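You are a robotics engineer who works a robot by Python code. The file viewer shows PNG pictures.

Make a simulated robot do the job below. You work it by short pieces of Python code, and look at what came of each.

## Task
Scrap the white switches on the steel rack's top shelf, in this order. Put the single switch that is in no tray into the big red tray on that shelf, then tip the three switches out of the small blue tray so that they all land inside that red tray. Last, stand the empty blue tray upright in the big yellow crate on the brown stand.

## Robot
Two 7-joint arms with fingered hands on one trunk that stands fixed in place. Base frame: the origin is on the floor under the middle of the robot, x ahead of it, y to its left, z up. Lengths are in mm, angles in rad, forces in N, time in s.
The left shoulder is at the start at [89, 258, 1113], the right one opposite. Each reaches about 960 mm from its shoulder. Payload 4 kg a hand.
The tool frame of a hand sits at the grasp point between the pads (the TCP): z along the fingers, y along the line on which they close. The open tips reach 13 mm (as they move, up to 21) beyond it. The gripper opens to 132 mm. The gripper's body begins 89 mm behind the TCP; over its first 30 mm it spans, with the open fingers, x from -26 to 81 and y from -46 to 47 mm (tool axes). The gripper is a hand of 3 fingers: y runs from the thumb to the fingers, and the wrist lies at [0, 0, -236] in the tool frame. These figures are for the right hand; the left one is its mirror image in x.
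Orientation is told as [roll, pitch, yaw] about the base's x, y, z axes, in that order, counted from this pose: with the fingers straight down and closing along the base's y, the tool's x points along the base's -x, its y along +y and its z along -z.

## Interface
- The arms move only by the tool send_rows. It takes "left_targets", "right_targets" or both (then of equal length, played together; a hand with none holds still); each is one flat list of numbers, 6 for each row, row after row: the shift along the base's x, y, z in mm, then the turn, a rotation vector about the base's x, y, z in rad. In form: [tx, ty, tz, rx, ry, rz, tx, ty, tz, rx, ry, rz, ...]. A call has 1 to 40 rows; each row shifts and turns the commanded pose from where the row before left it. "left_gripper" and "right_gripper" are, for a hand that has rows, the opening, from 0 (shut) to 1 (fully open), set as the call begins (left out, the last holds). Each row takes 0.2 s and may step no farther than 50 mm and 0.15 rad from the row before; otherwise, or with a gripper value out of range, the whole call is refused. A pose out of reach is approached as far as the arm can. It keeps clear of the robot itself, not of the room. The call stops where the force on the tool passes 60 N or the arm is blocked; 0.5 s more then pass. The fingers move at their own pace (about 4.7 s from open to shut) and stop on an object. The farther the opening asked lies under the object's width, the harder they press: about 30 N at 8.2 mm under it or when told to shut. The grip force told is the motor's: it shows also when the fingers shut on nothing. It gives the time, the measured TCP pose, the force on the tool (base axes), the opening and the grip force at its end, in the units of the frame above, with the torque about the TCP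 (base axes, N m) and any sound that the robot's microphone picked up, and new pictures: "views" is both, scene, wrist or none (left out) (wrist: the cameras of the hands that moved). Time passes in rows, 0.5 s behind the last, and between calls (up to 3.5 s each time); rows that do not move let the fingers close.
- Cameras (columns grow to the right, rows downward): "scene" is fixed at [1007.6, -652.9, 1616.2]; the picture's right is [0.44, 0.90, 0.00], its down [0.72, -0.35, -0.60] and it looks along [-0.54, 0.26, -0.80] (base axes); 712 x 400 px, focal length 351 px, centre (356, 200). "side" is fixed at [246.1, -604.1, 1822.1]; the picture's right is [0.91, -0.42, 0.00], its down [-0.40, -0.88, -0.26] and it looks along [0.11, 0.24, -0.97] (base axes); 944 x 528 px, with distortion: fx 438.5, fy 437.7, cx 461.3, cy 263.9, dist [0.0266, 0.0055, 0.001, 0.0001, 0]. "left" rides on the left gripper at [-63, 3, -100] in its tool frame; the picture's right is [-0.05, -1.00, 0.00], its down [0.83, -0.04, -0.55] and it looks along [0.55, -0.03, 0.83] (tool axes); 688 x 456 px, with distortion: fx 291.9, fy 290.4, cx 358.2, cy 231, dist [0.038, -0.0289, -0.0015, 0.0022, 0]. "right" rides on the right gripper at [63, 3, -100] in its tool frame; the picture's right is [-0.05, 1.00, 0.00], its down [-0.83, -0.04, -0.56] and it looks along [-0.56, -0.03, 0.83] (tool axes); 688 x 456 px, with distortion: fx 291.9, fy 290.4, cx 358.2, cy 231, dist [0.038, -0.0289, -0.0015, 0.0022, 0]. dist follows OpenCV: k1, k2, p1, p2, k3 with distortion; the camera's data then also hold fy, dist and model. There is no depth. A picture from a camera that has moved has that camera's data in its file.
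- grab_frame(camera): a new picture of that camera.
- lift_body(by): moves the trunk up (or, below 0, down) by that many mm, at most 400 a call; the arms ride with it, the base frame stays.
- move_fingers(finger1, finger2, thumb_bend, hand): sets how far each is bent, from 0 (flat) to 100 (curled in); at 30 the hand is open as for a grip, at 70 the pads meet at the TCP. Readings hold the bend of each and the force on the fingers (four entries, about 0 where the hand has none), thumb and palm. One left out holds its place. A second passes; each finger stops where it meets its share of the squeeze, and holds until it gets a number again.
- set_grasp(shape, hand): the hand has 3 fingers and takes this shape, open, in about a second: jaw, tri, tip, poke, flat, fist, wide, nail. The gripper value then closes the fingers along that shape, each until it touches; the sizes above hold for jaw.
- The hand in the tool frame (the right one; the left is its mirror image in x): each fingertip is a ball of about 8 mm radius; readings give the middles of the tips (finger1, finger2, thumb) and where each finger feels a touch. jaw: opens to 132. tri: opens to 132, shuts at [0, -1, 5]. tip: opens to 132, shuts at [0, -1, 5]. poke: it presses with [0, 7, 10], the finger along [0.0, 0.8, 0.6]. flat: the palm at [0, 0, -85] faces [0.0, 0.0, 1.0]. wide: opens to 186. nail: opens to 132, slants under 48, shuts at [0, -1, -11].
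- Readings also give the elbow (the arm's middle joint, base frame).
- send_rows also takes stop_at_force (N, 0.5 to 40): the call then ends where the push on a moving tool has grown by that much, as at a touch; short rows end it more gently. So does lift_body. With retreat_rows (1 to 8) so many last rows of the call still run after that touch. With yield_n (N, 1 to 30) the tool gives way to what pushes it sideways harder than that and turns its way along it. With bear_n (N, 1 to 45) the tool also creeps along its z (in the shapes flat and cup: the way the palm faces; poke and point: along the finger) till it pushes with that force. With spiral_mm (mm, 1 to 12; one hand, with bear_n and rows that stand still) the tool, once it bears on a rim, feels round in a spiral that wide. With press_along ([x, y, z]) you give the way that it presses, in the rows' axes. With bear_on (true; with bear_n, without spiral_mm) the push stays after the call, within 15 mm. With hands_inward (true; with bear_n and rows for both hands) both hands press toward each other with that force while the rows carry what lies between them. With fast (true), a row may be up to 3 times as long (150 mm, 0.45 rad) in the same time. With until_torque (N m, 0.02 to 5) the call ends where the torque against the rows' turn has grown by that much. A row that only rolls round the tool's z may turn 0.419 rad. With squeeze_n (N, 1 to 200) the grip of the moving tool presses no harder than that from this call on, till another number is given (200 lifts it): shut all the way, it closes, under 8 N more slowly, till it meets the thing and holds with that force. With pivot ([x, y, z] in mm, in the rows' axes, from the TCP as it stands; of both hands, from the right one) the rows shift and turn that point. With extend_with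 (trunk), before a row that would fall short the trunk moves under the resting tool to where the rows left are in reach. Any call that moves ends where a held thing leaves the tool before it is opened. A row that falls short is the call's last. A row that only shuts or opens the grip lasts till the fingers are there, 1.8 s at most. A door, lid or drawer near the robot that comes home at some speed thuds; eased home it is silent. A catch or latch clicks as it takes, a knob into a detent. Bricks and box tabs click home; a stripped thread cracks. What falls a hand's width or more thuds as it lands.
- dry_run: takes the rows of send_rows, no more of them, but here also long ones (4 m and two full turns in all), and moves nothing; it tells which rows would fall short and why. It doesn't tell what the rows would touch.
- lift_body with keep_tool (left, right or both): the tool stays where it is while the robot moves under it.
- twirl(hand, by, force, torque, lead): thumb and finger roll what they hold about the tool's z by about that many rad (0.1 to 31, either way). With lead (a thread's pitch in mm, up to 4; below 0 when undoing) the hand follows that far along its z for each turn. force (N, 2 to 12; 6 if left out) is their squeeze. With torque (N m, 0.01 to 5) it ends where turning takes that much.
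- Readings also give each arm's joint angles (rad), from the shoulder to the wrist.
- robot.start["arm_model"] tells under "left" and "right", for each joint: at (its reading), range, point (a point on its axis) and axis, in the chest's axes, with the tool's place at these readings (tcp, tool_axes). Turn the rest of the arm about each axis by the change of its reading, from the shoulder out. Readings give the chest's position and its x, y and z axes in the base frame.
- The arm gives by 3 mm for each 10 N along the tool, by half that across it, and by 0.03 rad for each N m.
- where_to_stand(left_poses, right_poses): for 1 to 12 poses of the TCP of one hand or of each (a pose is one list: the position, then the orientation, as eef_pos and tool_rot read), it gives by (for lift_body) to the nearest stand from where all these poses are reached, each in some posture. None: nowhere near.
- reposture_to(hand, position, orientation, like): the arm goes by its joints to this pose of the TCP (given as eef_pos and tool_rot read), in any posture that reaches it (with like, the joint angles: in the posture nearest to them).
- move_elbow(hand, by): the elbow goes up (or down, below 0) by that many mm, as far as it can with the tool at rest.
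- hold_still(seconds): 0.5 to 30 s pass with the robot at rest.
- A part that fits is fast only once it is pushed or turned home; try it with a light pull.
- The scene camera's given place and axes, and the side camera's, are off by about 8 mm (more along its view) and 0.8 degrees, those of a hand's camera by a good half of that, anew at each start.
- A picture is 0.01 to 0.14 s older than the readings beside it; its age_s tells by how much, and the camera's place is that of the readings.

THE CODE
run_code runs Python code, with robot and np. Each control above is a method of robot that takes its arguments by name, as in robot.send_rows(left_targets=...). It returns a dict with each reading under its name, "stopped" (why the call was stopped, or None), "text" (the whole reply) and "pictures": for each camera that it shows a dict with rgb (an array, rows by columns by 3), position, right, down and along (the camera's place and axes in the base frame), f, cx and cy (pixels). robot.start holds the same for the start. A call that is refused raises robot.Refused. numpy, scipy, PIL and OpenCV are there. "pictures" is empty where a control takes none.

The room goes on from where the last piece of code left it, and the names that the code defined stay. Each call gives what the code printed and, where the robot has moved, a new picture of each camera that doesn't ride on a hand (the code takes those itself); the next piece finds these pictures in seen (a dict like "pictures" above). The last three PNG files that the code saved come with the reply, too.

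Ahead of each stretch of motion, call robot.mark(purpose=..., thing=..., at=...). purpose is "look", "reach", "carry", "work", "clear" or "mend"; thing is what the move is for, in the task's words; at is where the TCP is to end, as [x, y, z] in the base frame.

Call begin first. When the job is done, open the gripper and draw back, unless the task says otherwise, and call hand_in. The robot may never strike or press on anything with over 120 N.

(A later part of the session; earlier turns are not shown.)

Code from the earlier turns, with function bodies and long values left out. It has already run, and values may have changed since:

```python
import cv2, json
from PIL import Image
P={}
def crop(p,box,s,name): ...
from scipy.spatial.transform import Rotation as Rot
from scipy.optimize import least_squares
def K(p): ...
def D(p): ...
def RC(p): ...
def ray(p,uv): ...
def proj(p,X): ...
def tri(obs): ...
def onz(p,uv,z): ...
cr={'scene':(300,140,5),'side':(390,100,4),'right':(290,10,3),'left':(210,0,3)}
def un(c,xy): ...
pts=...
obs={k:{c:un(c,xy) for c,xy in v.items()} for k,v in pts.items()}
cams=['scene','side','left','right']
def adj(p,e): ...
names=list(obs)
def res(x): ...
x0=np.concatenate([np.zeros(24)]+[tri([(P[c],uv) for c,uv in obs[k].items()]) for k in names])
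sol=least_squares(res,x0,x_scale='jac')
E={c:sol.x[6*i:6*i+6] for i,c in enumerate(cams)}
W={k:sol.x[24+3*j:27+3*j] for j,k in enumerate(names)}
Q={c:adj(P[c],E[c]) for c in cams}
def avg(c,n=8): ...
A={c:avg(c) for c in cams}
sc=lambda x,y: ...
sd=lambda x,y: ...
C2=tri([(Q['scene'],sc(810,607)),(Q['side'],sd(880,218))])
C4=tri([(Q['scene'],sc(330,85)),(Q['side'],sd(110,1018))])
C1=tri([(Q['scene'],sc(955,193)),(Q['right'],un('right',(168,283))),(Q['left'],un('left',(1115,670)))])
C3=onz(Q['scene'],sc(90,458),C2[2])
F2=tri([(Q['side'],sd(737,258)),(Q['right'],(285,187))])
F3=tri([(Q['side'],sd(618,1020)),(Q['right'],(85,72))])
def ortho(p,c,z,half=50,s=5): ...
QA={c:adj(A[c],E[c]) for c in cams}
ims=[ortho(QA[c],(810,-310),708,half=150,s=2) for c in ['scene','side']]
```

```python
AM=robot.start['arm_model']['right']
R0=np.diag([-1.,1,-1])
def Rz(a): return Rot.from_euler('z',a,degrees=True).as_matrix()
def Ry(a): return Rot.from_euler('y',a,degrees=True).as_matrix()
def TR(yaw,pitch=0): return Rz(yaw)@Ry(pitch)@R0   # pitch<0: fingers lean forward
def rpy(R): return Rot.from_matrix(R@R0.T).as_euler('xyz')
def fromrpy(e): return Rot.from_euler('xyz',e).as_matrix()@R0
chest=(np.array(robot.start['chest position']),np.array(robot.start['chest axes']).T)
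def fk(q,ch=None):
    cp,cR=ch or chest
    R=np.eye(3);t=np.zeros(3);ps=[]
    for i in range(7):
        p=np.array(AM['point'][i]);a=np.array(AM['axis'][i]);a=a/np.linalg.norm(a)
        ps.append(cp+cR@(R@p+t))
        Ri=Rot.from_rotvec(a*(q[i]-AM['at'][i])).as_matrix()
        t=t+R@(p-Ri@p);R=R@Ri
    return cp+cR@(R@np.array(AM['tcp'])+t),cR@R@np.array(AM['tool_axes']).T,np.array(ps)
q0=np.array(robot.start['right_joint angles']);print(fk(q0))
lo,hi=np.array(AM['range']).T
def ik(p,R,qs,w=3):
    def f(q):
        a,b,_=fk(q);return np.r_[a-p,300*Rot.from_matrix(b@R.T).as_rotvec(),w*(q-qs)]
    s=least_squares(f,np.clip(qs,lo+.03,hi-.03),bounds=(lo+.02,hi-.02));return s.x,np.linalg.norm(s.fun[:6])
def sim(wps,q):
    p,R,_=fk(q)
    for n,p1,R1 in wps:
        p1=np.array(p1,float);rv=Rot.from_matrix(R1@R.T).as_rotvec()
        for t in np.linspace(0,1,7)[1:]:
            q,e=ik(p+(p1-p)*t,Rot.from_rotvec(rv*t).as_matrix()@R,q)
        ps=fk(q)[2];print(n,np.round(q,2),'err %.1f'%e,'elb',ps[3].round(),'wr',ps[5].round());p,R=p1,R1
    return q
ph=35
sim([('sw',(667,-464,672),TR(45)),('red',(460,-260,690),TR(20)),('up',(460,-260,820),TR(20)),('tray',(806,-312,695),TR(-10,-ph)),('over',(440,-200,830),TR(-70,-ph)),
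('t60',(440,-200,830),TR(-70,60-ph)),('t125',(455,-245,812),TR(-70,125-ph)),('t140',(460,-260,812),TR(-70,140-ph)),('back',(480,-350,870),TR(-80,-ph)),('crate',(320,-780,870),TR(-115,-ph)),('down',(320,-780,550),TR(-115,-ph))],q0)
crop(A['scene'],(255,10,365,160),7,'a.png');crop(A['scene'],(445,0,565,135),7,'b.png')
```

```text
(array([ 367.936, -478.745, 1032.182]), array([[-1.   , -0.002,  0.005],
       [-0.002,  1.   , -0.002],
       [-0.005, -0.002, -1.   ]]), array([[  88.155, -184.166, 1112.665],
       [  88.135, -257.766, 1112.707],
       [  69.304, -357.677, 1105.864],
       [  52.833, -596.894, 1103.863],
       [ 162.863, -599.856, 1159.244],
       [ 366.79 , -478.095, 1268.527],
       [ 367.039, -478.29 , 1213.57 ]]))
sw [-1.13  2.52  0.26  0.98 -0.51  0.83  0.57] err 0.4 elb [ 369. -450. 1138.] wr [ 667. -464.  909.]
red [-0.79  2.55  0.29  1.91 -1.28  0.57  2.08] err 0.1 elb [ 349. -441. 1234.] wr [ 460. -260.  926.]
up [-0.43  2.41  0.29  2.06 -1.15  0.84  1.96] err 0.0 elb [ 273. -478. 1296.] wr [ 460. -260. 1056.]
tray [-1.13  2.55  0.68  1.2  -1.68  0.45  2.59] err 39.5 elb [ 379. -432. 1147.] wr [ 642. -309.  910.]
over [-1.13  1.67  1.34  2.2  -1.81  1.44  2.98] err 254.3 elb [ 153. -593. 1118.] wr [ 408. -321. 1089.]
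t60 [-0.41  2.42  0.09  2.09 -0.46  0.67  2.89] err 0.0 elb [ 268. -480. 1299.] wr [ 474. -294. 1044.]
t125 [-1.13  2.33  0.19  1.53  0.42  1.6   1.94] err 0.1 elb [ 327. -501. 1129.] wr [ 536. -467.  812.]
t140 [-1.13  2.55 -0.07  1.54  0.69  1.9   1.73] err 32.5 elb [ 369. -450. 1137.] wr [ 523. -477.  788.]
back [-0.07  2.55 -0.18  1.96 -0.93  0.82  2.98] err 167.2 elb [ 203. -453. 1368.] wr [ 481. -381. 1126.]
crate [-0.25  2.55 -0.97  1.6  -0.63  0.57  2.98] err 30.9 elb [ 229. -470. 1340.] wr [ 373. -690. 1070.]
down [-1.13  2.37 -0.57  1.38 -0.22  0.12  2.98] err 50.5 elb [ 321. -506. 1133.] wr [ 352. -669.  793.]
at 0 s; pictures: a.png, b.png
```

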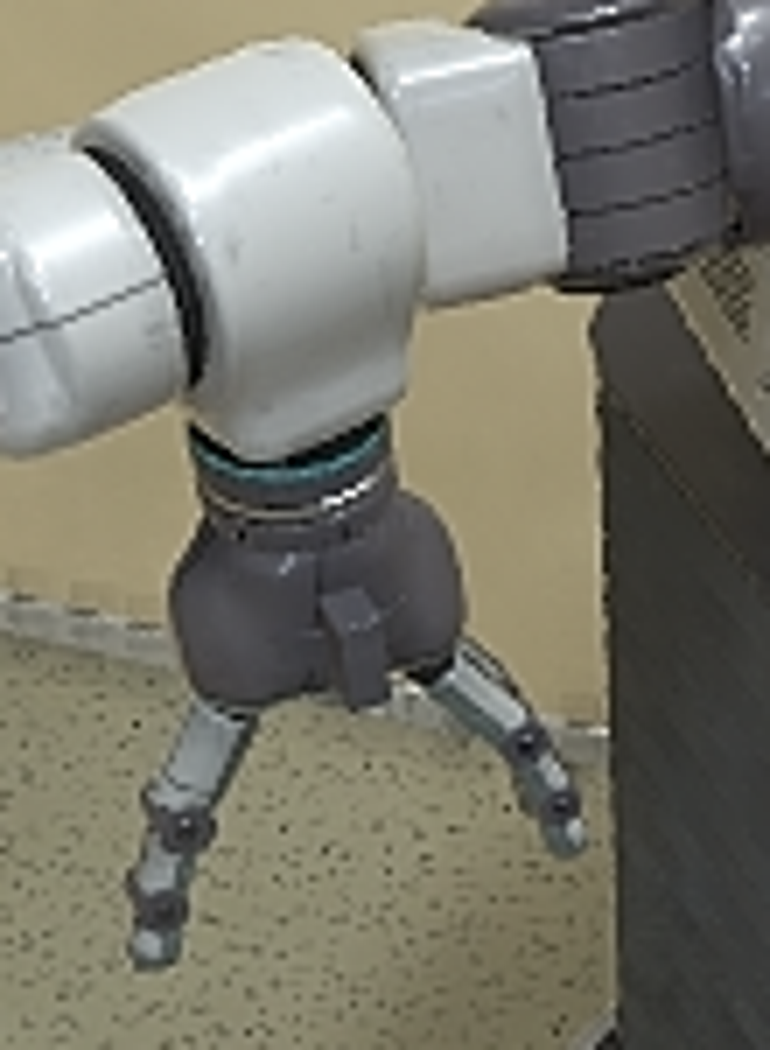

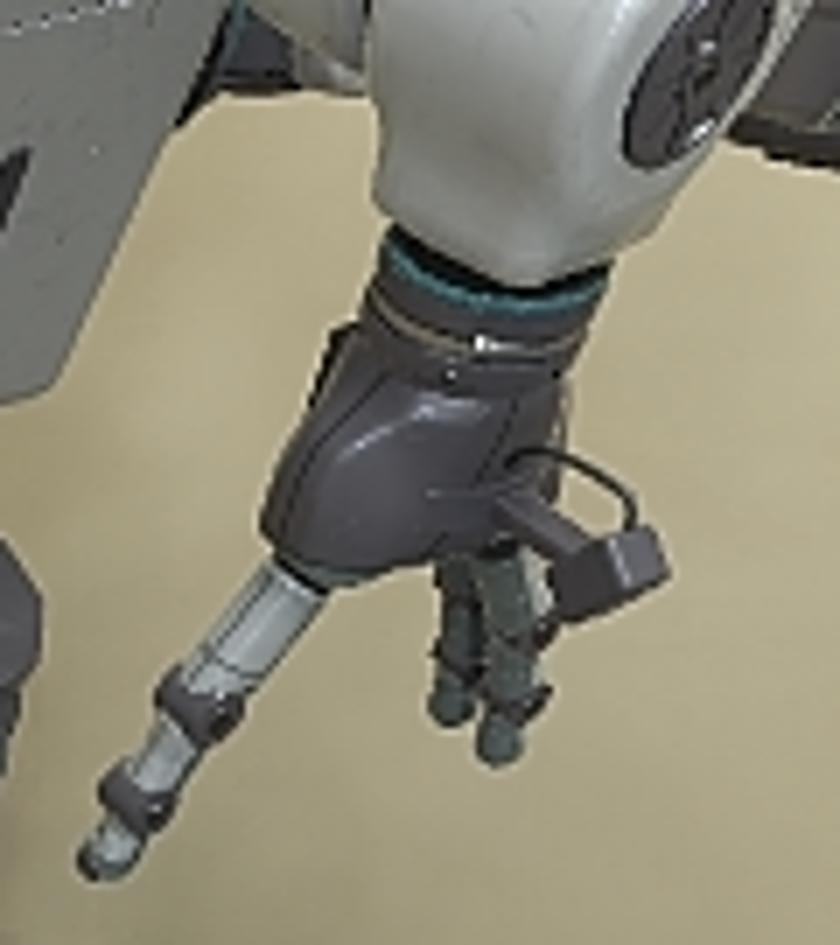

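```python
def swivel(ps):
    s,e,w=ps[1],ps[3],ps[5];n=(w-s)/np.linalg.norm(w-s)
    d=np.array([0,0,-1.]);d-=n*(d@n);d/=np.linalg.norm(d);o=np.cross(d,n)
    v=e-s;return np.degrees(np.arctan2(v@o,v@d))
def iks(p,R,sw,qs):
    def f(q):
        a,b,ps=fk(q);return np.r_[a-p,300*Rot.from_matrix(b@R.T).as_rotvec(),swivel(ps)-sw]
    s=least_squares(f,qs);return (s.x+np.pi)%(2*np.pi)-np.pi,np.linalg.norm(s.fun)
print(swivel(fk(q0)[2]))
def table(wps,sws=(30,55,80)):
    for n,p,R in wps:
        for sw in sws:
            q,e=iks(np.array(p,float),R,sw,np.array([1,.7,-.3,1.3,-2,1,1.5]))
            if q[5]<0: q[4]+=np.pi;q[5]*=-1;q[6]+=np.pi
            q=(q+np.pi)%(2*np.pi)-np.pi
            f=np.array([q[4]+np.pi,-q[5],q[6]+np.pi]);f=(f+np.pi)%(2*np.pi)-np.pi
            print(n,sw,q.round(2),'flip',f.round(2),'e%.0f'%e,'elb',fk(q)[2][3].round())
ph=25
table([('sw',(667,-464,672),TR(45)),('red',(465,-275,690),TR(20)),('up',(465,-275,800),TR(20)),('tray',(810,-312,695),TR(-10,-ph)),('over',(470,-260,830),TR(-40,-ph)),
('t60',(440,-210,830),TR(-65,60-ph)),('t125',(455,-245,820),TR(-70,125-ph)),('t140',(460,-260,820),TR(-70,140-ph)),('back',(480,-400,870),TR(-70,-ph)),('crate',(330,-770,850),TR(-110,-ph)),('down',(330,-770,550),TR(-110,-ph))])
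```

```text
74.20097137680139
sw 30 [ 0.88  0.47  0.04  1.   -2.79  1.7   0.51] flip [ 0.35 -1.7  -2.64] e0 elb [ 294. -413.  889.]
sw 55 [ 0.98  0.69 -0.44  0.93 -2.35  1.56  0.67] flip [ 0.79 -1.56 -2.47] e0 elb [ 292. -464.  933.]
sw 80 [ 1.24  0.84 -1.08  0.89 -1.89  1.37  0.77] flip [ 1.25 -1.37 -2.37] e0 elb [ 303. -493.  991.]
red 30 [ 0.28  0.45 -0.04  1.99 -2.65  1.97  1.45] flip [ 0.49 -1.97 -1.69] e0 elb [ 132. -405.  808.]
red 55 [ 0.45  0.82 -0.38  1.94 -2.29  1.74  1.75] flip [ 0.85 -1.74 -1.39] e0 elb [ 166. -498.  884.]
red 80 [ 0.94  1.1  -1.04  1.91 -2.    1.44  1.95] flip [ 1.14 -1.44 -1.19] e0 elb [ 216. -548.  987.]
up 30 [ 0.46  0.48 -0.01  2.09 -2.53  2.24  1.53] flip [ 0.61 -2.24 -1.61] e0 elb [ 186. -413.  825.]
up 55 [ 0.62  0.86 -0.34  2.04 -2.12  1.96  1.84] flip [ 1.02 -1.96 -1.3 ] e0 elb [ 201. -509.  912.]
up 80 [ 1.15  1.17 -1.03  2.02 -1.82  1.61  2.  ] flip [ 1.32 -1.61 -1.15] e0 elb [ 223. -560. 1029.]
tray 30 [ 1.    0.28 -0.19  0.96 -2.88  1.27  1.74] flip [ 0.26 -1.27 -1.4 ] e0 elb [ 337. -346.  897.]
tray 55 [ 1.14  0.46 -0.65  0.89 -2.52  1.17  1.92] flip [ 0.62 -1.17 -1.22] e0 elb [ 349. -391.  938.]
tray 80 [ 1.37  0.56 -1.21  0.84 -2.12  1.01  2.06] flip [ 1.02 -1.01 -1.08] e0 elb [ 367. -414.  993.]
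over 30 [ 0.42  0.46 -0.15  2.38 -2.96  2.19  2.56] flip [ 0.19 -2.19 -0.58] e0 elb [ 174. -404.  817.]
over 55 [-2.46  2.31  2.67  2.31 -2.53  2.05  2.99] flip [ 0.61 -2.05 -0.15] e0 elb [ 217. -499.  908.]
over 80 [ 1.29  1.08 -1.14  2.26 -2.21  1.78 -2.97] flip [ 0.93 -1.78  0.17] e0 elb [ 255. -544. 1032.]
t60 30 [ 0.48  0.51 -0.01  1.88 -1.86  2.12 -3.03] flip [ 1.28 -2.12  0.11] e0 elb [ 189. -422.  831.]
t60 55 [ 0.58  0.89 -0.34  1.87 -1.55  1.76 -2.98] flip [ 1.6  -1.76  0.16] e0 elb [ 190. -515.  913.]
t60 80 [ 1.05  1.21 -1.01  1.88 -1.25  1.4  -3.04] flip [ 1.9 -1.4  0.1] e0 elb [ 205. -566. 1025.]
t125 30 [ 0.36  0.43  0.17  1.53 -0.89  2.05 -2.87] flip [ 2.25 -2.05  0.27] e0 elb [ 157. -404.  812.]
t125 55 [ 0.44  0.74 -0.46  1.25 -0.68  1.85  2.84] flip [ 2.46 -1.85 -0.31] e0 elb [ 168. -475.  863.]
t125 80 [ 0.68  0.98 -1.    1.31 -0.35  1.72  2.61] flip [ 2.79 -1.72 -0.53] e0 elb [ 194. -525.  929.]
t140 30 [ 0.42  0.42 -0.14  1.06 -0.79  2.1   2.99] flip [ 2.36 -2.1  -0.15] e0 elb [ 176. -393.  812.]
t140 55 [ 0.48  0.67 -0.56  1.11 -0.46  1.96  2.79] flip [ 2.68 -1.96 -0.35] e0 elb [ 180. -457.  851.]
t140 80 [ 0.7   0.88 -1.09  1.17 -0.16  1.89  2.56] flip [ 2.99 -1.89 -0.58] e0 elb [ 206. -502.  906.]
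back 30 [-2.66  2.63 -2.99  2.26 -3.02  2.34  2.65] flip [ 0.12 -2.34 -0.49] e0 elb [ 189. -427.  834.]
back 55 [-2.57  2.22  3.05  2.17 -2.5   2.18  3.12] flip [ 0.64 -2.18 -0.02] e0 elb [ 185. -526.  925.]
back 80 [ 1.05  1.28 -0.74  2.11 -2.12  1.9  -2.86] flip [ 1.02 -1.9   0.28] e0 elb [ 190. -577. 1048.]
crate 30 [-2.96  2.44 -2.16  1.76 -3.05  2.05  2.52] flip [ 0.09 -2.05 -0.62] e0 elb [  93. -497.  870.]
crate 55 [ 2.95  2.19 -2.16  1.68 -2.6   1.93  2.85] flip [ 0.54 -1.93 -0.29] e0 elb [  30. -549.  945.]
crate 80 [ 2.35  1.98 -1.95  1.62 -2.21  1.7   3.1 ] flip [ 0.93 -1.7  -0.04] e0 elb [   2. -581. 1047.]
down 30 [0.15 0.45 0.83 1.3  3.12 1.37 2.67] flip [-0.03 -1.37 -0.48] e0 elb [  84. -425.  816.]
down 55 [-0.01  0.68  0.57  1.24 -2.86  1.33  2.92] flip [ 0.28 -1.33 -0.23] e0 elb [  53. -486.  862.]
down 80 [-0.11  0.95  0.28  1.18 -2.54  1.22 -3.14] flip [ 0.6  -1.22  0.  ] e0 elb [  52. -539.  923.]
at 0 s; pictures: none, as the robot has not moved
```

```python
ph=38
G=np.array([-85,57.5,-25.])   # TCP in tray frame with origin at the middle of the pouring lip
def traypose(lip,yaw,th):
    Rt=Rz(yaw)@Ry(th); return np.array(lip,float)+Rt@G, Rt@Ry(-ph)@R0
def torows(p,R,wps):
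    rows=[]
    for p1,R1 in wps:
        rows+=list(np.array(p1,float)-p)+list(Rot.from_matrix(R1@R.T).as_rotvec());p,R=np.array(p1,float),R1
    return [float(x) for x in rows]
p0=np.array(robot.start['right_eef_pos']);Rs=fromrpy(robot.start['right_tool_rot'])
plan=[('pre',(660,-465,780),TR(45)),('sw',(667,-464,672),TR(45)),('sw up',(650,-450,800),TR(45)),('ov',(465,-275,800),TR(20)),('red',(465,-275,690),TR(20)),('up',(465,-275,800),TR(20)),
('pretray',*traypose((850,-320,800),-10.4,0)),('tray',*traypose((893,-328.5,708),-10.4,0)),('lift',*traypose((870,-325,840),-10.4,0)),
('t30',*traypose((600,-280,835),-25,30)),('t60',*traypose((480,-240,805),-42,60)),('t90',*traypose((445,-220,775),-58,90)),('t115',*traypose((440,-210,760),-70,115)),('t130',*traypose((440,-210,760),-72,130)),('t145',*traypose((440,-210,775),-75,145)),
('b90',*traypose((450,-280,810),-60,90)),('b30',*traypose((430,-560,850),-60,30)),('crate',*traypose((335,-840,860),-88,0)),('down',*traypose((335,-840,564),-88,0))]
table(plan[7:],sws=(55,80))
r=robot.dry_run(right_targets=torows(p0,Rs,[w[1:] for w in plan]));print(r['text'])
```

```text
tray 55 [ 1.05  0.43 -0.7   1.06 -2.73  1.01  2.16] flip [ 0.41 -1.01 -0.98] e0 elb [ 334. -382.  911.]
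tray 80 [ 1.3   0.54 -1.21  1.01 -2.45  0.89  2.38] flip [ 0.69 -0.89 -0.76] e0 elb [ 361. -407.  972.]
lift 55 [ 1.12  0.55 -0.68  1.36 -2.64  1.31  2.19] flip [ 0.5  -1.31 -0.95] e0 elb [ 335. -419.  941.]
lift 80 [ 1.45  0.69 -1.22  1.32 -2.34  1.14  2.42] flip [ 0.8  -1.14 -0.72] e0 elb [ 354. -452. 1025.]
t30 55 [ 1.06  0.67 -0.67  1.87 -2.21  2.    2.76] flip [ 0.93 -2.   -0.38] e0 elb [ 309. -452.  941.]
t30 80 [ 1.53  0.86 -1.26  1.84 -1.86  1.68  2.93] flip [ 1.28 -1.68 -0.21] e0 elb [ 324. -497. 1054.]
t60 55 [ 1.04  0.71 -0.7   1.78 -1.67  1.95 -3.11] flip [ 1.47 -1.95  0.03] e0 elb [ 299. -465.  942.]
t60 80 [ 1.51  0.92 -1.33  1.78 -1.36  1.6  -3.13] flip [ 1.78 -1.6   0.02] e0 elb [ 310. -509. 1053.]
t90 55 [ 0.85  0.8  -0.62  1.58 -1.26  1.76 -3.12] flip [ 1.88 -1.76  0.02] e0 elb [ 253. -489.  923.]
t90 80 [ 1.3   1.03 -1.29  1.61 -0.92  1.47  3.02] flip [ 2.22 -1.47 -0.12] e0 elb [ 267. -533. 1021.]
t115 55 [ 0.59  0.8  -0.28  1.7  -0.91  1.68 -2.92] flip [ 2.23 -1.68  0.22] e0 elb [ 201. -494.  895.]
t115 80 [ 0.98  1.05 -1.14  1.45 -0.56  1.47  2.8 ] flip [ 2.58 -1.47 -0.34] e0 elb [ 229. -538.  979.]
t130 55 [ 0.61  0.76 -0.55  1.23 -0.72  1.75  2.89] flip [ 2.42 -1.75 -0.25] e0 elb [ 207. -479.  882.]
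t130 80 [ 0.9   0.98 -1.14  1.29 -0.36  1.61  2.68] flip [ 2.79 -1.61 -0.47] e0 elb [ 228. -524.  952.]
t145 55 [ 0.58  0.71 -0.59  1.13 -0.49  1.82  2.83] flip [ 2.65 -1.82 -0.32] e0 elb [ 204. -467.  869.]
t145 80 [ 0.82  0.92 -1.14  1.19 -0.15  1.73  2.6 ] flip [ 2.99 -1.73 -0.54] e0 elb [ 226. -510.  929.]
b90 55 [ 0.84  0.88 -0.5   1.55 -1.21  1.86 -3.13] flip [ 1.93 -1.86  0.01] e0 elb [ 240. -509.  939.]
b90 80 [ 1.29  1.13 -1.21  1.58 -0.89  1.58  2.99] flip [ 2.26 -1.58 -0.15] e0 elb [ 242. -553. 1037.]
b30 55 [ 0.19  0.99  0.4   2.08 -2.14  2.06  2.8 ] flip [ 1.01 -2.06 -0.34] e0 elb [ 109. -548.  935.]
b30 80 [ 2.9   1.77 -2.56  2.05 -1.82  1.71  2.97] flip [ 1.32 -1.71 -0.17] e0 elb [  89. -594. 1057.]
crate 55 [ 2.98  2.27 -2.31  1.85 -2.78  1.72  2.64] flip [ 0.36 -1.72 -0.5 ] e0 elb [  29. -532.  919.]
crate 80 [ 2.5   1.99 -2.15  1.79 -2.47  1.56  2.94] flip [ 0.67 -1.56 -0.2 ] e0 elb [  10. -578. 1026.]
down 55 [ 0.    0.63  0.43  1.33 -3.1   1.13  2.81] flip [ 0.05 -1.13 -0.33] e0 elb [  53. -468.  847.]
down 80 [-0.04  0.91  0.12  1.29 -2.86  1.09  3.09] flip [ 0.28 -1.09 -0.05] e0 elb [  63. -529.  907.]
right hand would fall short: row 8, 9, 10, 11, 12, 13, 14, 15, 16, 17, 18, 19 (row 8: joint 1, 2 at its end (1 is at the shoulder); short by 91.0 mm and 0.0 rad; another posture of the arm reaches the last pose; with extend_with the robot looks for a place from which the rows are in reach)
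right fingertips at the last pose, as now bent (base frame): [[461.0, -743.0, 528.0], [462.0, -762.0, 543.0], [312.0, -757.0, 536.0]]
at 0 s; pictures: scene, side
```

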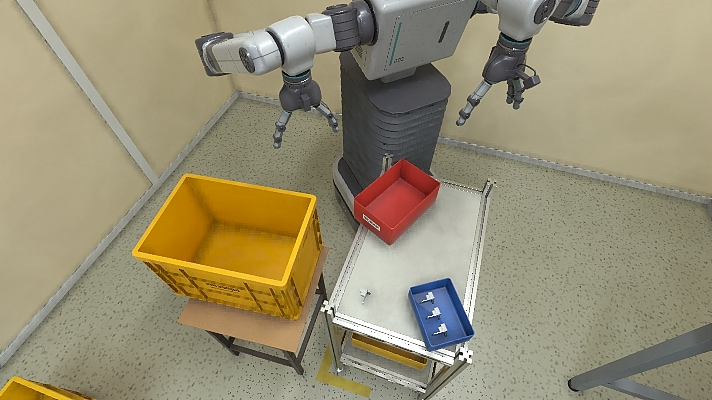

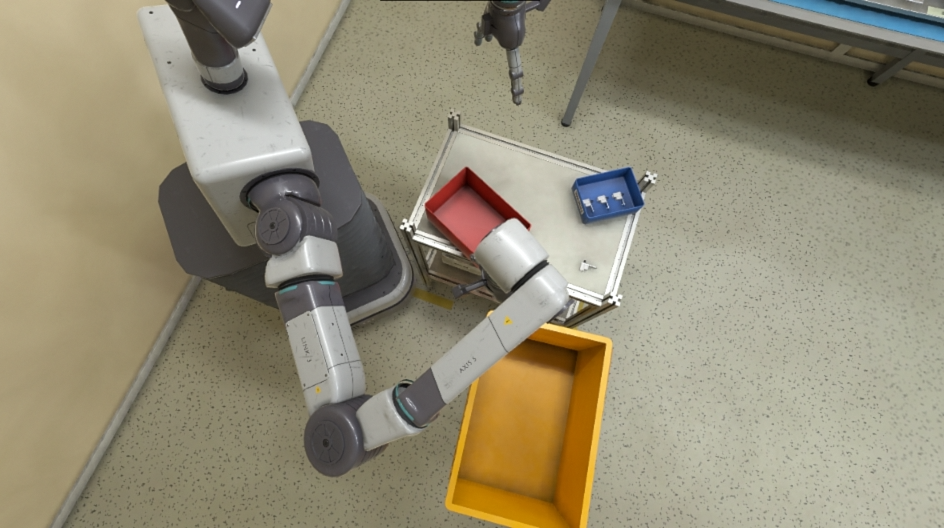

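```python
def jpath(qa,qb,n=11):
    ps=np.array([fk(qa+(qb-qa)*t)[0] for t in np.linspace(0,1,n)]);d=ps[-1]-ps[0]
    t=np.clip((ps-ps[0])@d/(d@d),0,1);dev=np.linalg.norm(ps-ps[0]-np.outer(t,d),axis=1)
    return dev.max().round(),(np.linalg.norm(np.diff(ps,axis=0),axis=1).sum()/np.linalg.norm(d)).round(2),ps
for tgt,yw in [((660,-465,790),45),((520,-475,910),22),((450,-478,970),12)]:
  for sw in (40,55,70,85,100):
    q,e=iks(np.array(tgt,float),TR(yw),sw,np.array([1,.7,-.3,1.3,-2,1,1.]))
    f=q+np.array([0,0,0,0,np.pi,-2*q[5],-np.pi])
    print(tgt,sw,q.round(2),jpath(q0,q)[:2],jpath(q0,f)[:2])
Cc=(C1+C2+C3+C4)/4;ca=(C2-C1+C3-C4);ca[2]=0;ca/=np.linalg.norm(ca);cl=np.array([ca[1],-ca[0],0]);print(Cc,ca,cl,(C2-C1)@ca,(C4-C1)@cl)
rim=[]
for o in (0,10,20):
    cs=[Cc+ca*a*(136+o)+cl*b*(206+o) for a,b in [(-1,-1),(1,-1),(1,1),(-1,1),(-1,-1)]]
    for a,b in zip(cs,cs[1:]): rim+=list(np.linspace(a,b,50))
rim=np.array(rim);rim[:,2]=769
def segd(a,b,Pn):
    d=b-a;t=np.clip((Pn-a)@d/(d@d),0,1);return np.linalg.norm(Pn-a-np.outer(t,d),axis=1).min()
def clear(q):
    p,R,ps=fk(q);return round(min(segd(ps[4],ps[5],rim),segd(ps[3],ps[5],rim))),round(segd(ps[5],p,rim))
ph=28;G=np.array([-95,57.5,-22.])
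def traypose(lip,yaw,th):
    Rt=Rz(yaw)@Ry(th); return np.array(lip,float)+Rt@G, Rt@Ry(-ph)@Rz(180)@R0
def trayc(c,yaw): return traypose(np.array(c,float)+Rz(yaw)@[79,0,0],yaw,0)
def table(wps,sws=(70,90,110)):
    for n,p,R in wps:
        for sw in sws:
            q,e=iks(np.array(p,float),R,sw,np.array([1,.9,-.7,1.3,-1.5,1.3,0]))
            print(n,sw,q.round(2),'e%.0f'%e,'elb',fk(q)[2][3].round(),'wr',fk(q)[2][5].round(),clear(q))
cc=Cc*[1,1,0]
table([('tray',*traypose((893,-328.5,708),-10.4,0)),('t60',*traypose((470,-235,815),-55,60)),('t130',*traypose((440,-205,785),-72,130)),('t145',*traypose((440,-205,815),-72,145)),
('crate',*trayc(cc+[0,0,860],-120)),('down-128',*trayc(cc+[0,0,564],-128)),('down-110',*trayc(cc+[0,0,564],-110)),('down-90',*trayc(cc+[0,0,564],-90))])
```

```text
(660, -465, 790) 40 [ 0.98  0.65 -0.14  1.16 -2.54  1.9   0.64] (np.float64(179.0), np.float64(1.52)) (np.float64(422.0), np.float64(3.3))
(660, -465, 790) 55 [ 1.07  0.8  -0.45  1.12 -2.26  1.78  0.75] (np.float64(138.0), np.float64(1.34)) (np.float64(387.0), np.float64(3.01))
(660, -465, 790) 70 [ 1.24  0.92 -0.83  1.09 -1.99  1.65  0.82] (np.float64(96.0), np.float64(1.2)) (np.float64(359.0), np.float64(2.75))
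(660, -465, 790) 85 [ 1.5   0.99 -1.3   1.08 -1.72  1.5   0.86] (np.float64(62.0), np.float64(1.17)) (np.float64(330.0), np.float64(2.55))
(660, -465, 790) 100 [ 1.8   0.99 -1.81  1.08 -1.46  1.35  0.86] (np.float64(107.0), np.float64(1.31)) (np.float64(304.0), np.float64(2.46))
(520, -475, 910) 40 [ 0.71  0.83  0.17  1.71 -2.31  2.26  1.17] (np.float64(108.0), np.float64(1.65)) (np.float64(418.0), np.float64(5.36))
(520, -475, 910) 55 [ 0.72  1.05 -0.03  1.68 -2.03  2.08  1.31] (np.float64(68.0), np.float64(1.3)) (np.float64(408.0), np.float64(4.89))
(520, -475, 910) 70 [ 0.85  1.27 -0.34  1.66 -1.8   1.88  1.38] (np.float64(28.0), np.float64(1.06)) (np.float64(403.0), np.float64(4.6))
(520, -475, 910) 85 [ 1.58  1.43 -1.23  1.66 -1.59  1.68  1.41] (np.float64(34.0), np.float64(1.1)) (np.float64(404.0), np.float64(4.47))
(520, -475, 910) 100 [-0.37  1.8   0.55  1.66 -1.39  1.48  1.39] (np.float64(36.0), np.float64(1.09)) (np.float64(412.0), np.float64(4.55))
(450, -478, 970) 40 [ 0.63  0.92  0.34  1.87 -2.13  2.41  1.43] (np.float64(79.0), np.float64(2.06)) (np.float64(431.0), np.float64(7.33))
(450, -478, 970) 55 [ 0.53  1.15  0.25  1.85 -1.87  2.2   1.55] (np.float64(43.0), np.float64(1.39)) (np.float64(425.0), np.float64(6.77))
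(450, -478, 970) 70 [ 0.37  1.38  0.25  1.84 -1.67  1.99  1.6 ] (np.float64(10.0), np.float64(1.02)) (np.float64(424.0), np.float64(6.51))
(450, -478, 970) 85 [-1.93  1.52  2.39  1.84 -1.48  1.77  1.6 ] (np.float64(9.0), np.float64(1.02)) (np.float64(428.0), np.float64(6.46))
(450, -478, 970) 100 [ 0.54  1.84 -0.25  1.85 -1.3   1.56  1.56] (np.float64(69.0), np.float64(1.83)) (np.float64(431.0), np.float64(6.59))
[ 352.236 -741.799  766.322] [ 0.796 -0.605  0.   ] [-0.605 -0.796  0.   ] 271.62455227119733 414.7059072507318
tray 70 [ 1.26  0.47 -1.02  0.92 -2.39  1.06 -0.98] e0 elb [ 365. -388.  962.] wr [ 701. -235.  895.] (208, 407)
tray 90 [ 1.46  0.51 -1.47  0.88 -2.08  0.93 -0.87] e0 elb [ 383. -396. 1010.] wr [ 701. -235.  895.] (250, 407)
tray 110 [ 1.67  0.47 -1.94  0.86 -1.74  0.77 -0.8 ] e0 elb [ 400. -385. 1057.] wr [ 701. -235.  895.] (295, 407)
t60 70 [ 1.27  0.91 -1.03  1.74 -1.32  1.64  0.17] e0 elb [ 293. -510. 1008.] wr [ 551. -250. 1087.] (241, 359)
t60 90 [ 1.77  1.   -1.67  1.76 -1.06  1.38  0.06] e0 elb [ 298. -526. 1101.] wr [ 551. -250. 1087.] (316, 359)
t60 110 [ 2.27  0.91 -2.31  1.8  -0.75  1.16 -0.12] e0 elb [ 302. -510. 1194.] wr [ 551. -250. 1087.] (380, 359)
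t130 70 [ 0.75  0.89 -0.9   1.27 -0.34  1.7  -0.37] e0 elb [ 219. -506.  919.] wr [ 580. -449.  823.] (79, 154)
t130 90 [ 1.08  1.02 -1.45  1.32 -0.07  1.64 -0.57] e0 elb [ 244. -530.  979.] wr [ 580. -449.  823.] (105, 154)
t130 110 [ 1.51  1.01 -2.08  1.37  0.19  1.65 -0.78] e0 elb [ 278. -532. 1038.] wr [ 580. -449.  823.] (127, 154)
t145 70 [ 0.75  0.83 -0.96  1.19 -0.12  1.81 -0.4 ] e0 elb [ 225. -492.  906.] wr [ 580. -450.  780.] (54, 145)
t145 90 [ 1.03  0.95 -1.46  1.24  0.13  1.8  -0.59] e0 elb [ 251. -515.  958.] wr [ 580. -450.  780.] (78, 145)
t145 110 [ 1.4   0.95 -2.02  1.29  0.36  1.84 -0.78] e0 elb [ 285. -518. 1011.] wr [ 580. -450.  780.] (99, 145)
crate 70 [ 0.09  1.22  0.46  1.43 -2.47  1.88  0.1 ] e0 elb [ 100. -581. 1006.] wr [ 466. -661. 1047.] (252, 106)
crate 90 [ 2.76  1.68 -2.51  1.39 -2.13  1.69  0.25] e0 elb [  98. -597. 1082.] wr [ 466. -661. 1047.] (287, 106)
crate 110 [ 0.31  1.73 -0.35  1.37 -1.82  1.48  0.34] e0 elb [ 115. -595. 1158.] wr [ 466. -661. 1047.] (287, 106)
down-128 70 [ 0.49  0.87 -0.03  0.78 -2.74  1.35  0.21] e0 elb [ 172. -516.  907.] wr [ 476. -677.  751.] (63, 79)
down-128 90 [ 0.61  1.01 -0.49  0.73 -2.41  1.26  0.32] e0 elb [ 184. -537.  941.] wr [ 476. -677.  751.] (79, 79)
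down-128 110 [ 0.87  1.1  -1.12  0.68 -2.03  1.14  0.39] e0 elb [ 206. -547.  975.] wr [ 476. -677.  751.] (79, 79)
down-110 70 [ 0.26  0.87  0.06  1.04 -2.74  1.29  0.04] e0 elb [ 125. -520.  897.] wr [ 450. -642.  751.] (45, 70)
down-110 90 [ 0.37  1.06 -0.35  1.   -2.45  1.19  0.18] e0 elb [ 140. -549.  943.] wr [ 450. -642.  751.] (67, 70)
down-110 110 [ 0.7   1.2  -0.99  0.96 -2.15  1.06  0.3 ] e0 elb [ 170. -564.  987.] wr [ 450. -642.  751.] (70, 70)
down-90 70 [ 0.03  0.85  0.2   1.26 -2.73  1.18 -0.22] e0 elb [  74. -517.  891.] wr [ 410. -615.  751.] (25, 72)
down-90 90 [ 0.08  1.07 -0.12  1.22 -2.51  1.08 -0.03] e0 elb [  93. -554.  944.] wr [ 410. -615.  751.] (43, 72)
down-90 110 [ 0.38  1.27 -0.7   1.19 -2.28  0.94  0.14] e0 elb [ 129. -576.  997.] wr [ 410. -615.  751.] (61, 72)
at 0 s; pictures: none, as the robot has not moved
```

```python
for sw in (75,80,85,90):
    q1,e=iks(np.array([665,-464,765.]),TR(45),sw,np.array([1,.7,-.3,1.3,-2,1,1.]))
    d=jpath(q0,q1);print(sw,q1.round(2),d[:2]);print(d[2].round().T)
```

```text
75 [ 1.29  0.92 -0.97  1.04 -1.92  1.56  0.82] (np.float64(89.0), np.float64(1.18))
[[ 368.  384.  402.  423.  449.  481.  516.  553.  590.  628.  665.]
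 [-479. -509. -532. -545. -545. -533. -513. -488. -467. -457. -464.]
 [1032. 1007.  973.  932.  889.  847.  810.  781.  762.  756.  765.]]
80 [ 1.37  0.94 -1.12  1.04 -1.83  1.51  0.83] (np.float64(77.0), np.float64(1.17))
[[ 368.  385.  404.  427.  455.  487.  522.  558.  594.  629.  665.]
 [-479. -506. -526. -534. -531. -516. -494. -470. -452. -448. -464.]
 [1032. 1005.  970.  929.  885.  844.  808.  779.  761.  755.  765.]]
85 [ 1.46  0.96 -1.28  1.03 -1.74  1.47  0.84] (np.float64(67.0), np.float64(1.18))
[[ 368.  386.  406.  431.  460.  493.  528.  562.  597.  631.  665.]
 [-479. -503. -519. -523. -516. -498. -473. -450. -435. -438. -464.]
 [1032. 1003.  967.  925.  881.  840.  805.  777.  759.  754.  765.]]
90 [ 1.55  0.97 -1.45  1.03 -1.65  1.42  0.85] (np.float64(71.0), np.float64(1.2))
[[ 368.  386.  408.  434.  464.  498.  532.  566.  599.  632.  665.]
 [-479. -500. -512. -512. -500. -478. -452. -428. -417. -427. -464.]
 [1032. 1002.  963.  921.  877.  836.  802.  774.  757.  751.  765.]]
at 0 s; pictures: none, as the robot has not moved
```

```python
def show(r):
    print('stopped',r['stopped'])
    for k in ['clock','right_eef_pos','right_tool_rot','right_ft_force','right_wrist_torque','right_opening','right_grasp_force','right_bend','right_finger forces','right_fingertips','right_joint angles','right_elbow','chest position']:
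        if k in r: print(' ',k,r[k])
    for k in r:
        if k not in robot.start: print('  *',k,r[k])
robot.mark(purpose='reach',thing='single white switch',at=[667,-464,672])
q1,e=iks(np.array([665,-464,778.]),TR(45),81,np.array([1,.7,-.3,1.3,-2,1,1.]))
r=robot.reposture_to(hand='right',position=[665,-464,778],orientation=[0,0,float(np.radians(45))],like=[float(x) for x in q1]);show(r)
H1=avg('right',4)
crop(H1,(0,0,688,456),2,'r.png')
```

```text
stopped None
  clock 6.2
  right_eef_pos [664.8, -464.0, 778.4]
  right_tool_rot [0.001, -0.005, 0.78]
  right_ft_force [0.8, -0.1, -0.8]
  right_wrist_torque [0.01, -0.01, -0.01]
  right_opening 131.9
  right_grasp_force 0.0
  right_bend [30.0, 30.0, 30.0]
  right_finger forces [0.0, 0.0, 0.1, 0.0, 0.1, 0.0]
  right_fingertips [[11.0, 75.0, 5.0], [-12.0, 73.4, 4.9], [0.3, -75.7, 4.8]]
  right_joint angles [1.393, 0.976, -1.133, 1.093, -1.813, 1.534, 0.86]
  right_elbow [288.9, -523.3, 1038.3]
  chest position [56.7, -2.9, 1121.3]
at 6 s; pictures: scene, side, r.png
```

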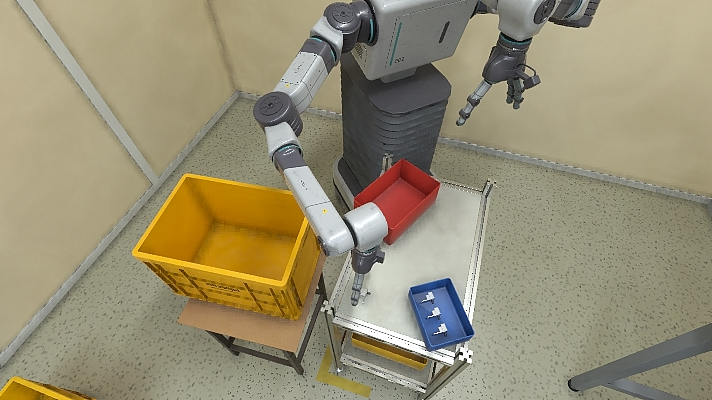

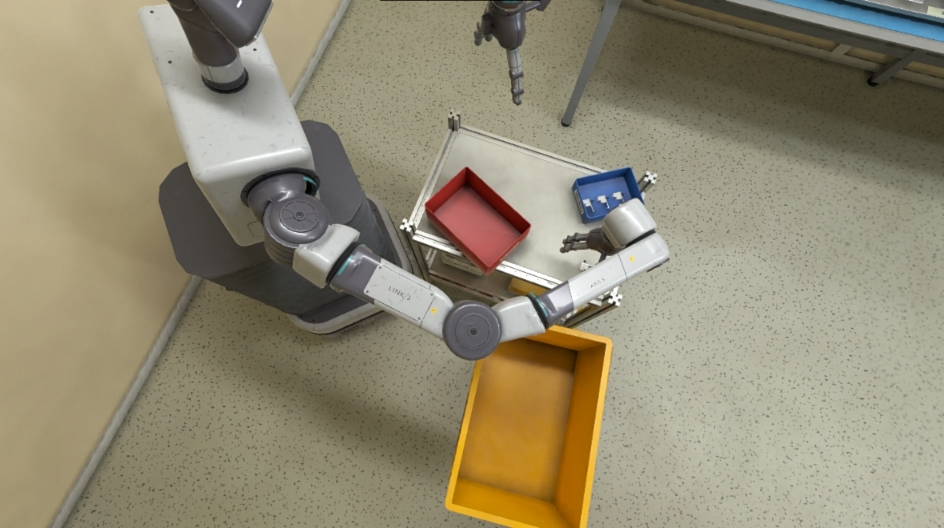

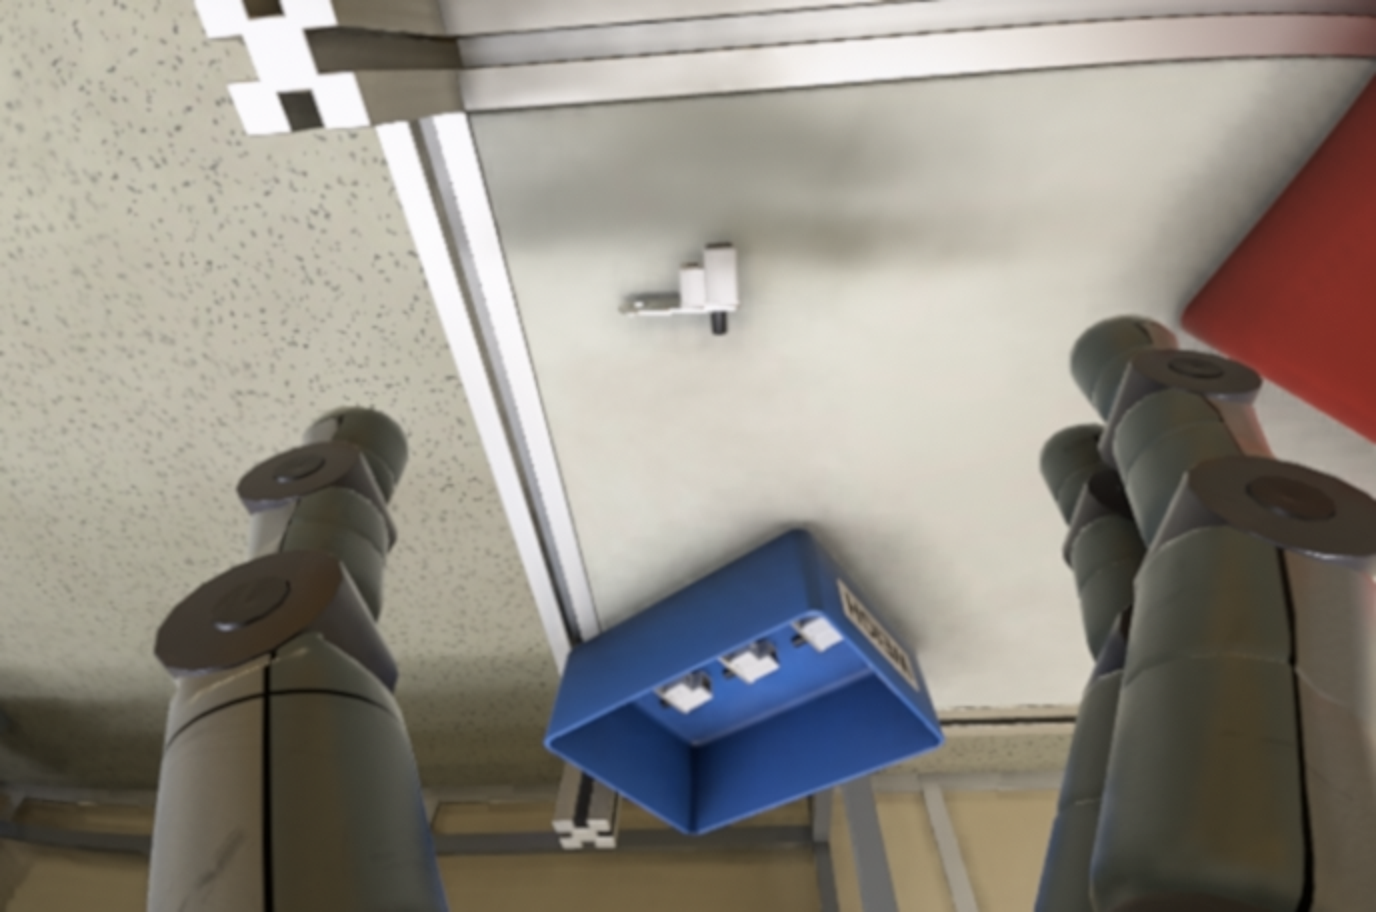

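```python
crop(H1,(295,105,395,185),10,'a.png');crop(H1,(260,255,480,435),5,'b.png')
a=np.array(Image.fromarray(H1['rgb']).crop((130,180,230,290)).resize((700,770),Image.BICUBIC));b=np.array(Image.fromarray(H1['rgb']).crop((505,150,605,260)).resize((700,770),Image.BICUBIC))
Image.fromarray(np.hstack([a,b])).save('c.png')
Rt=fromrpy(r['right_tool_rot']);pt=np.array(r['right_eef_pos'])
for t in [[12,74.3,5],[-12,74.3,5],[0,-75.3,4.4]]: print(proj(H1,pt+Rt@t),proj(adj(H1,E['right']),pt+Rt@t))
print((H1['position']-pt)@Rt)
```

```text
[[547.428 181.759]] [[559.434 179.968]]
[[530.008 233.375]] [[540.413 234.264]]
[[176.704 225.534]] [[171.254 227.843]]
[ 62.886   4.849 -99.711]
at 6 s; pictures: a.png, b.png, c.png
```

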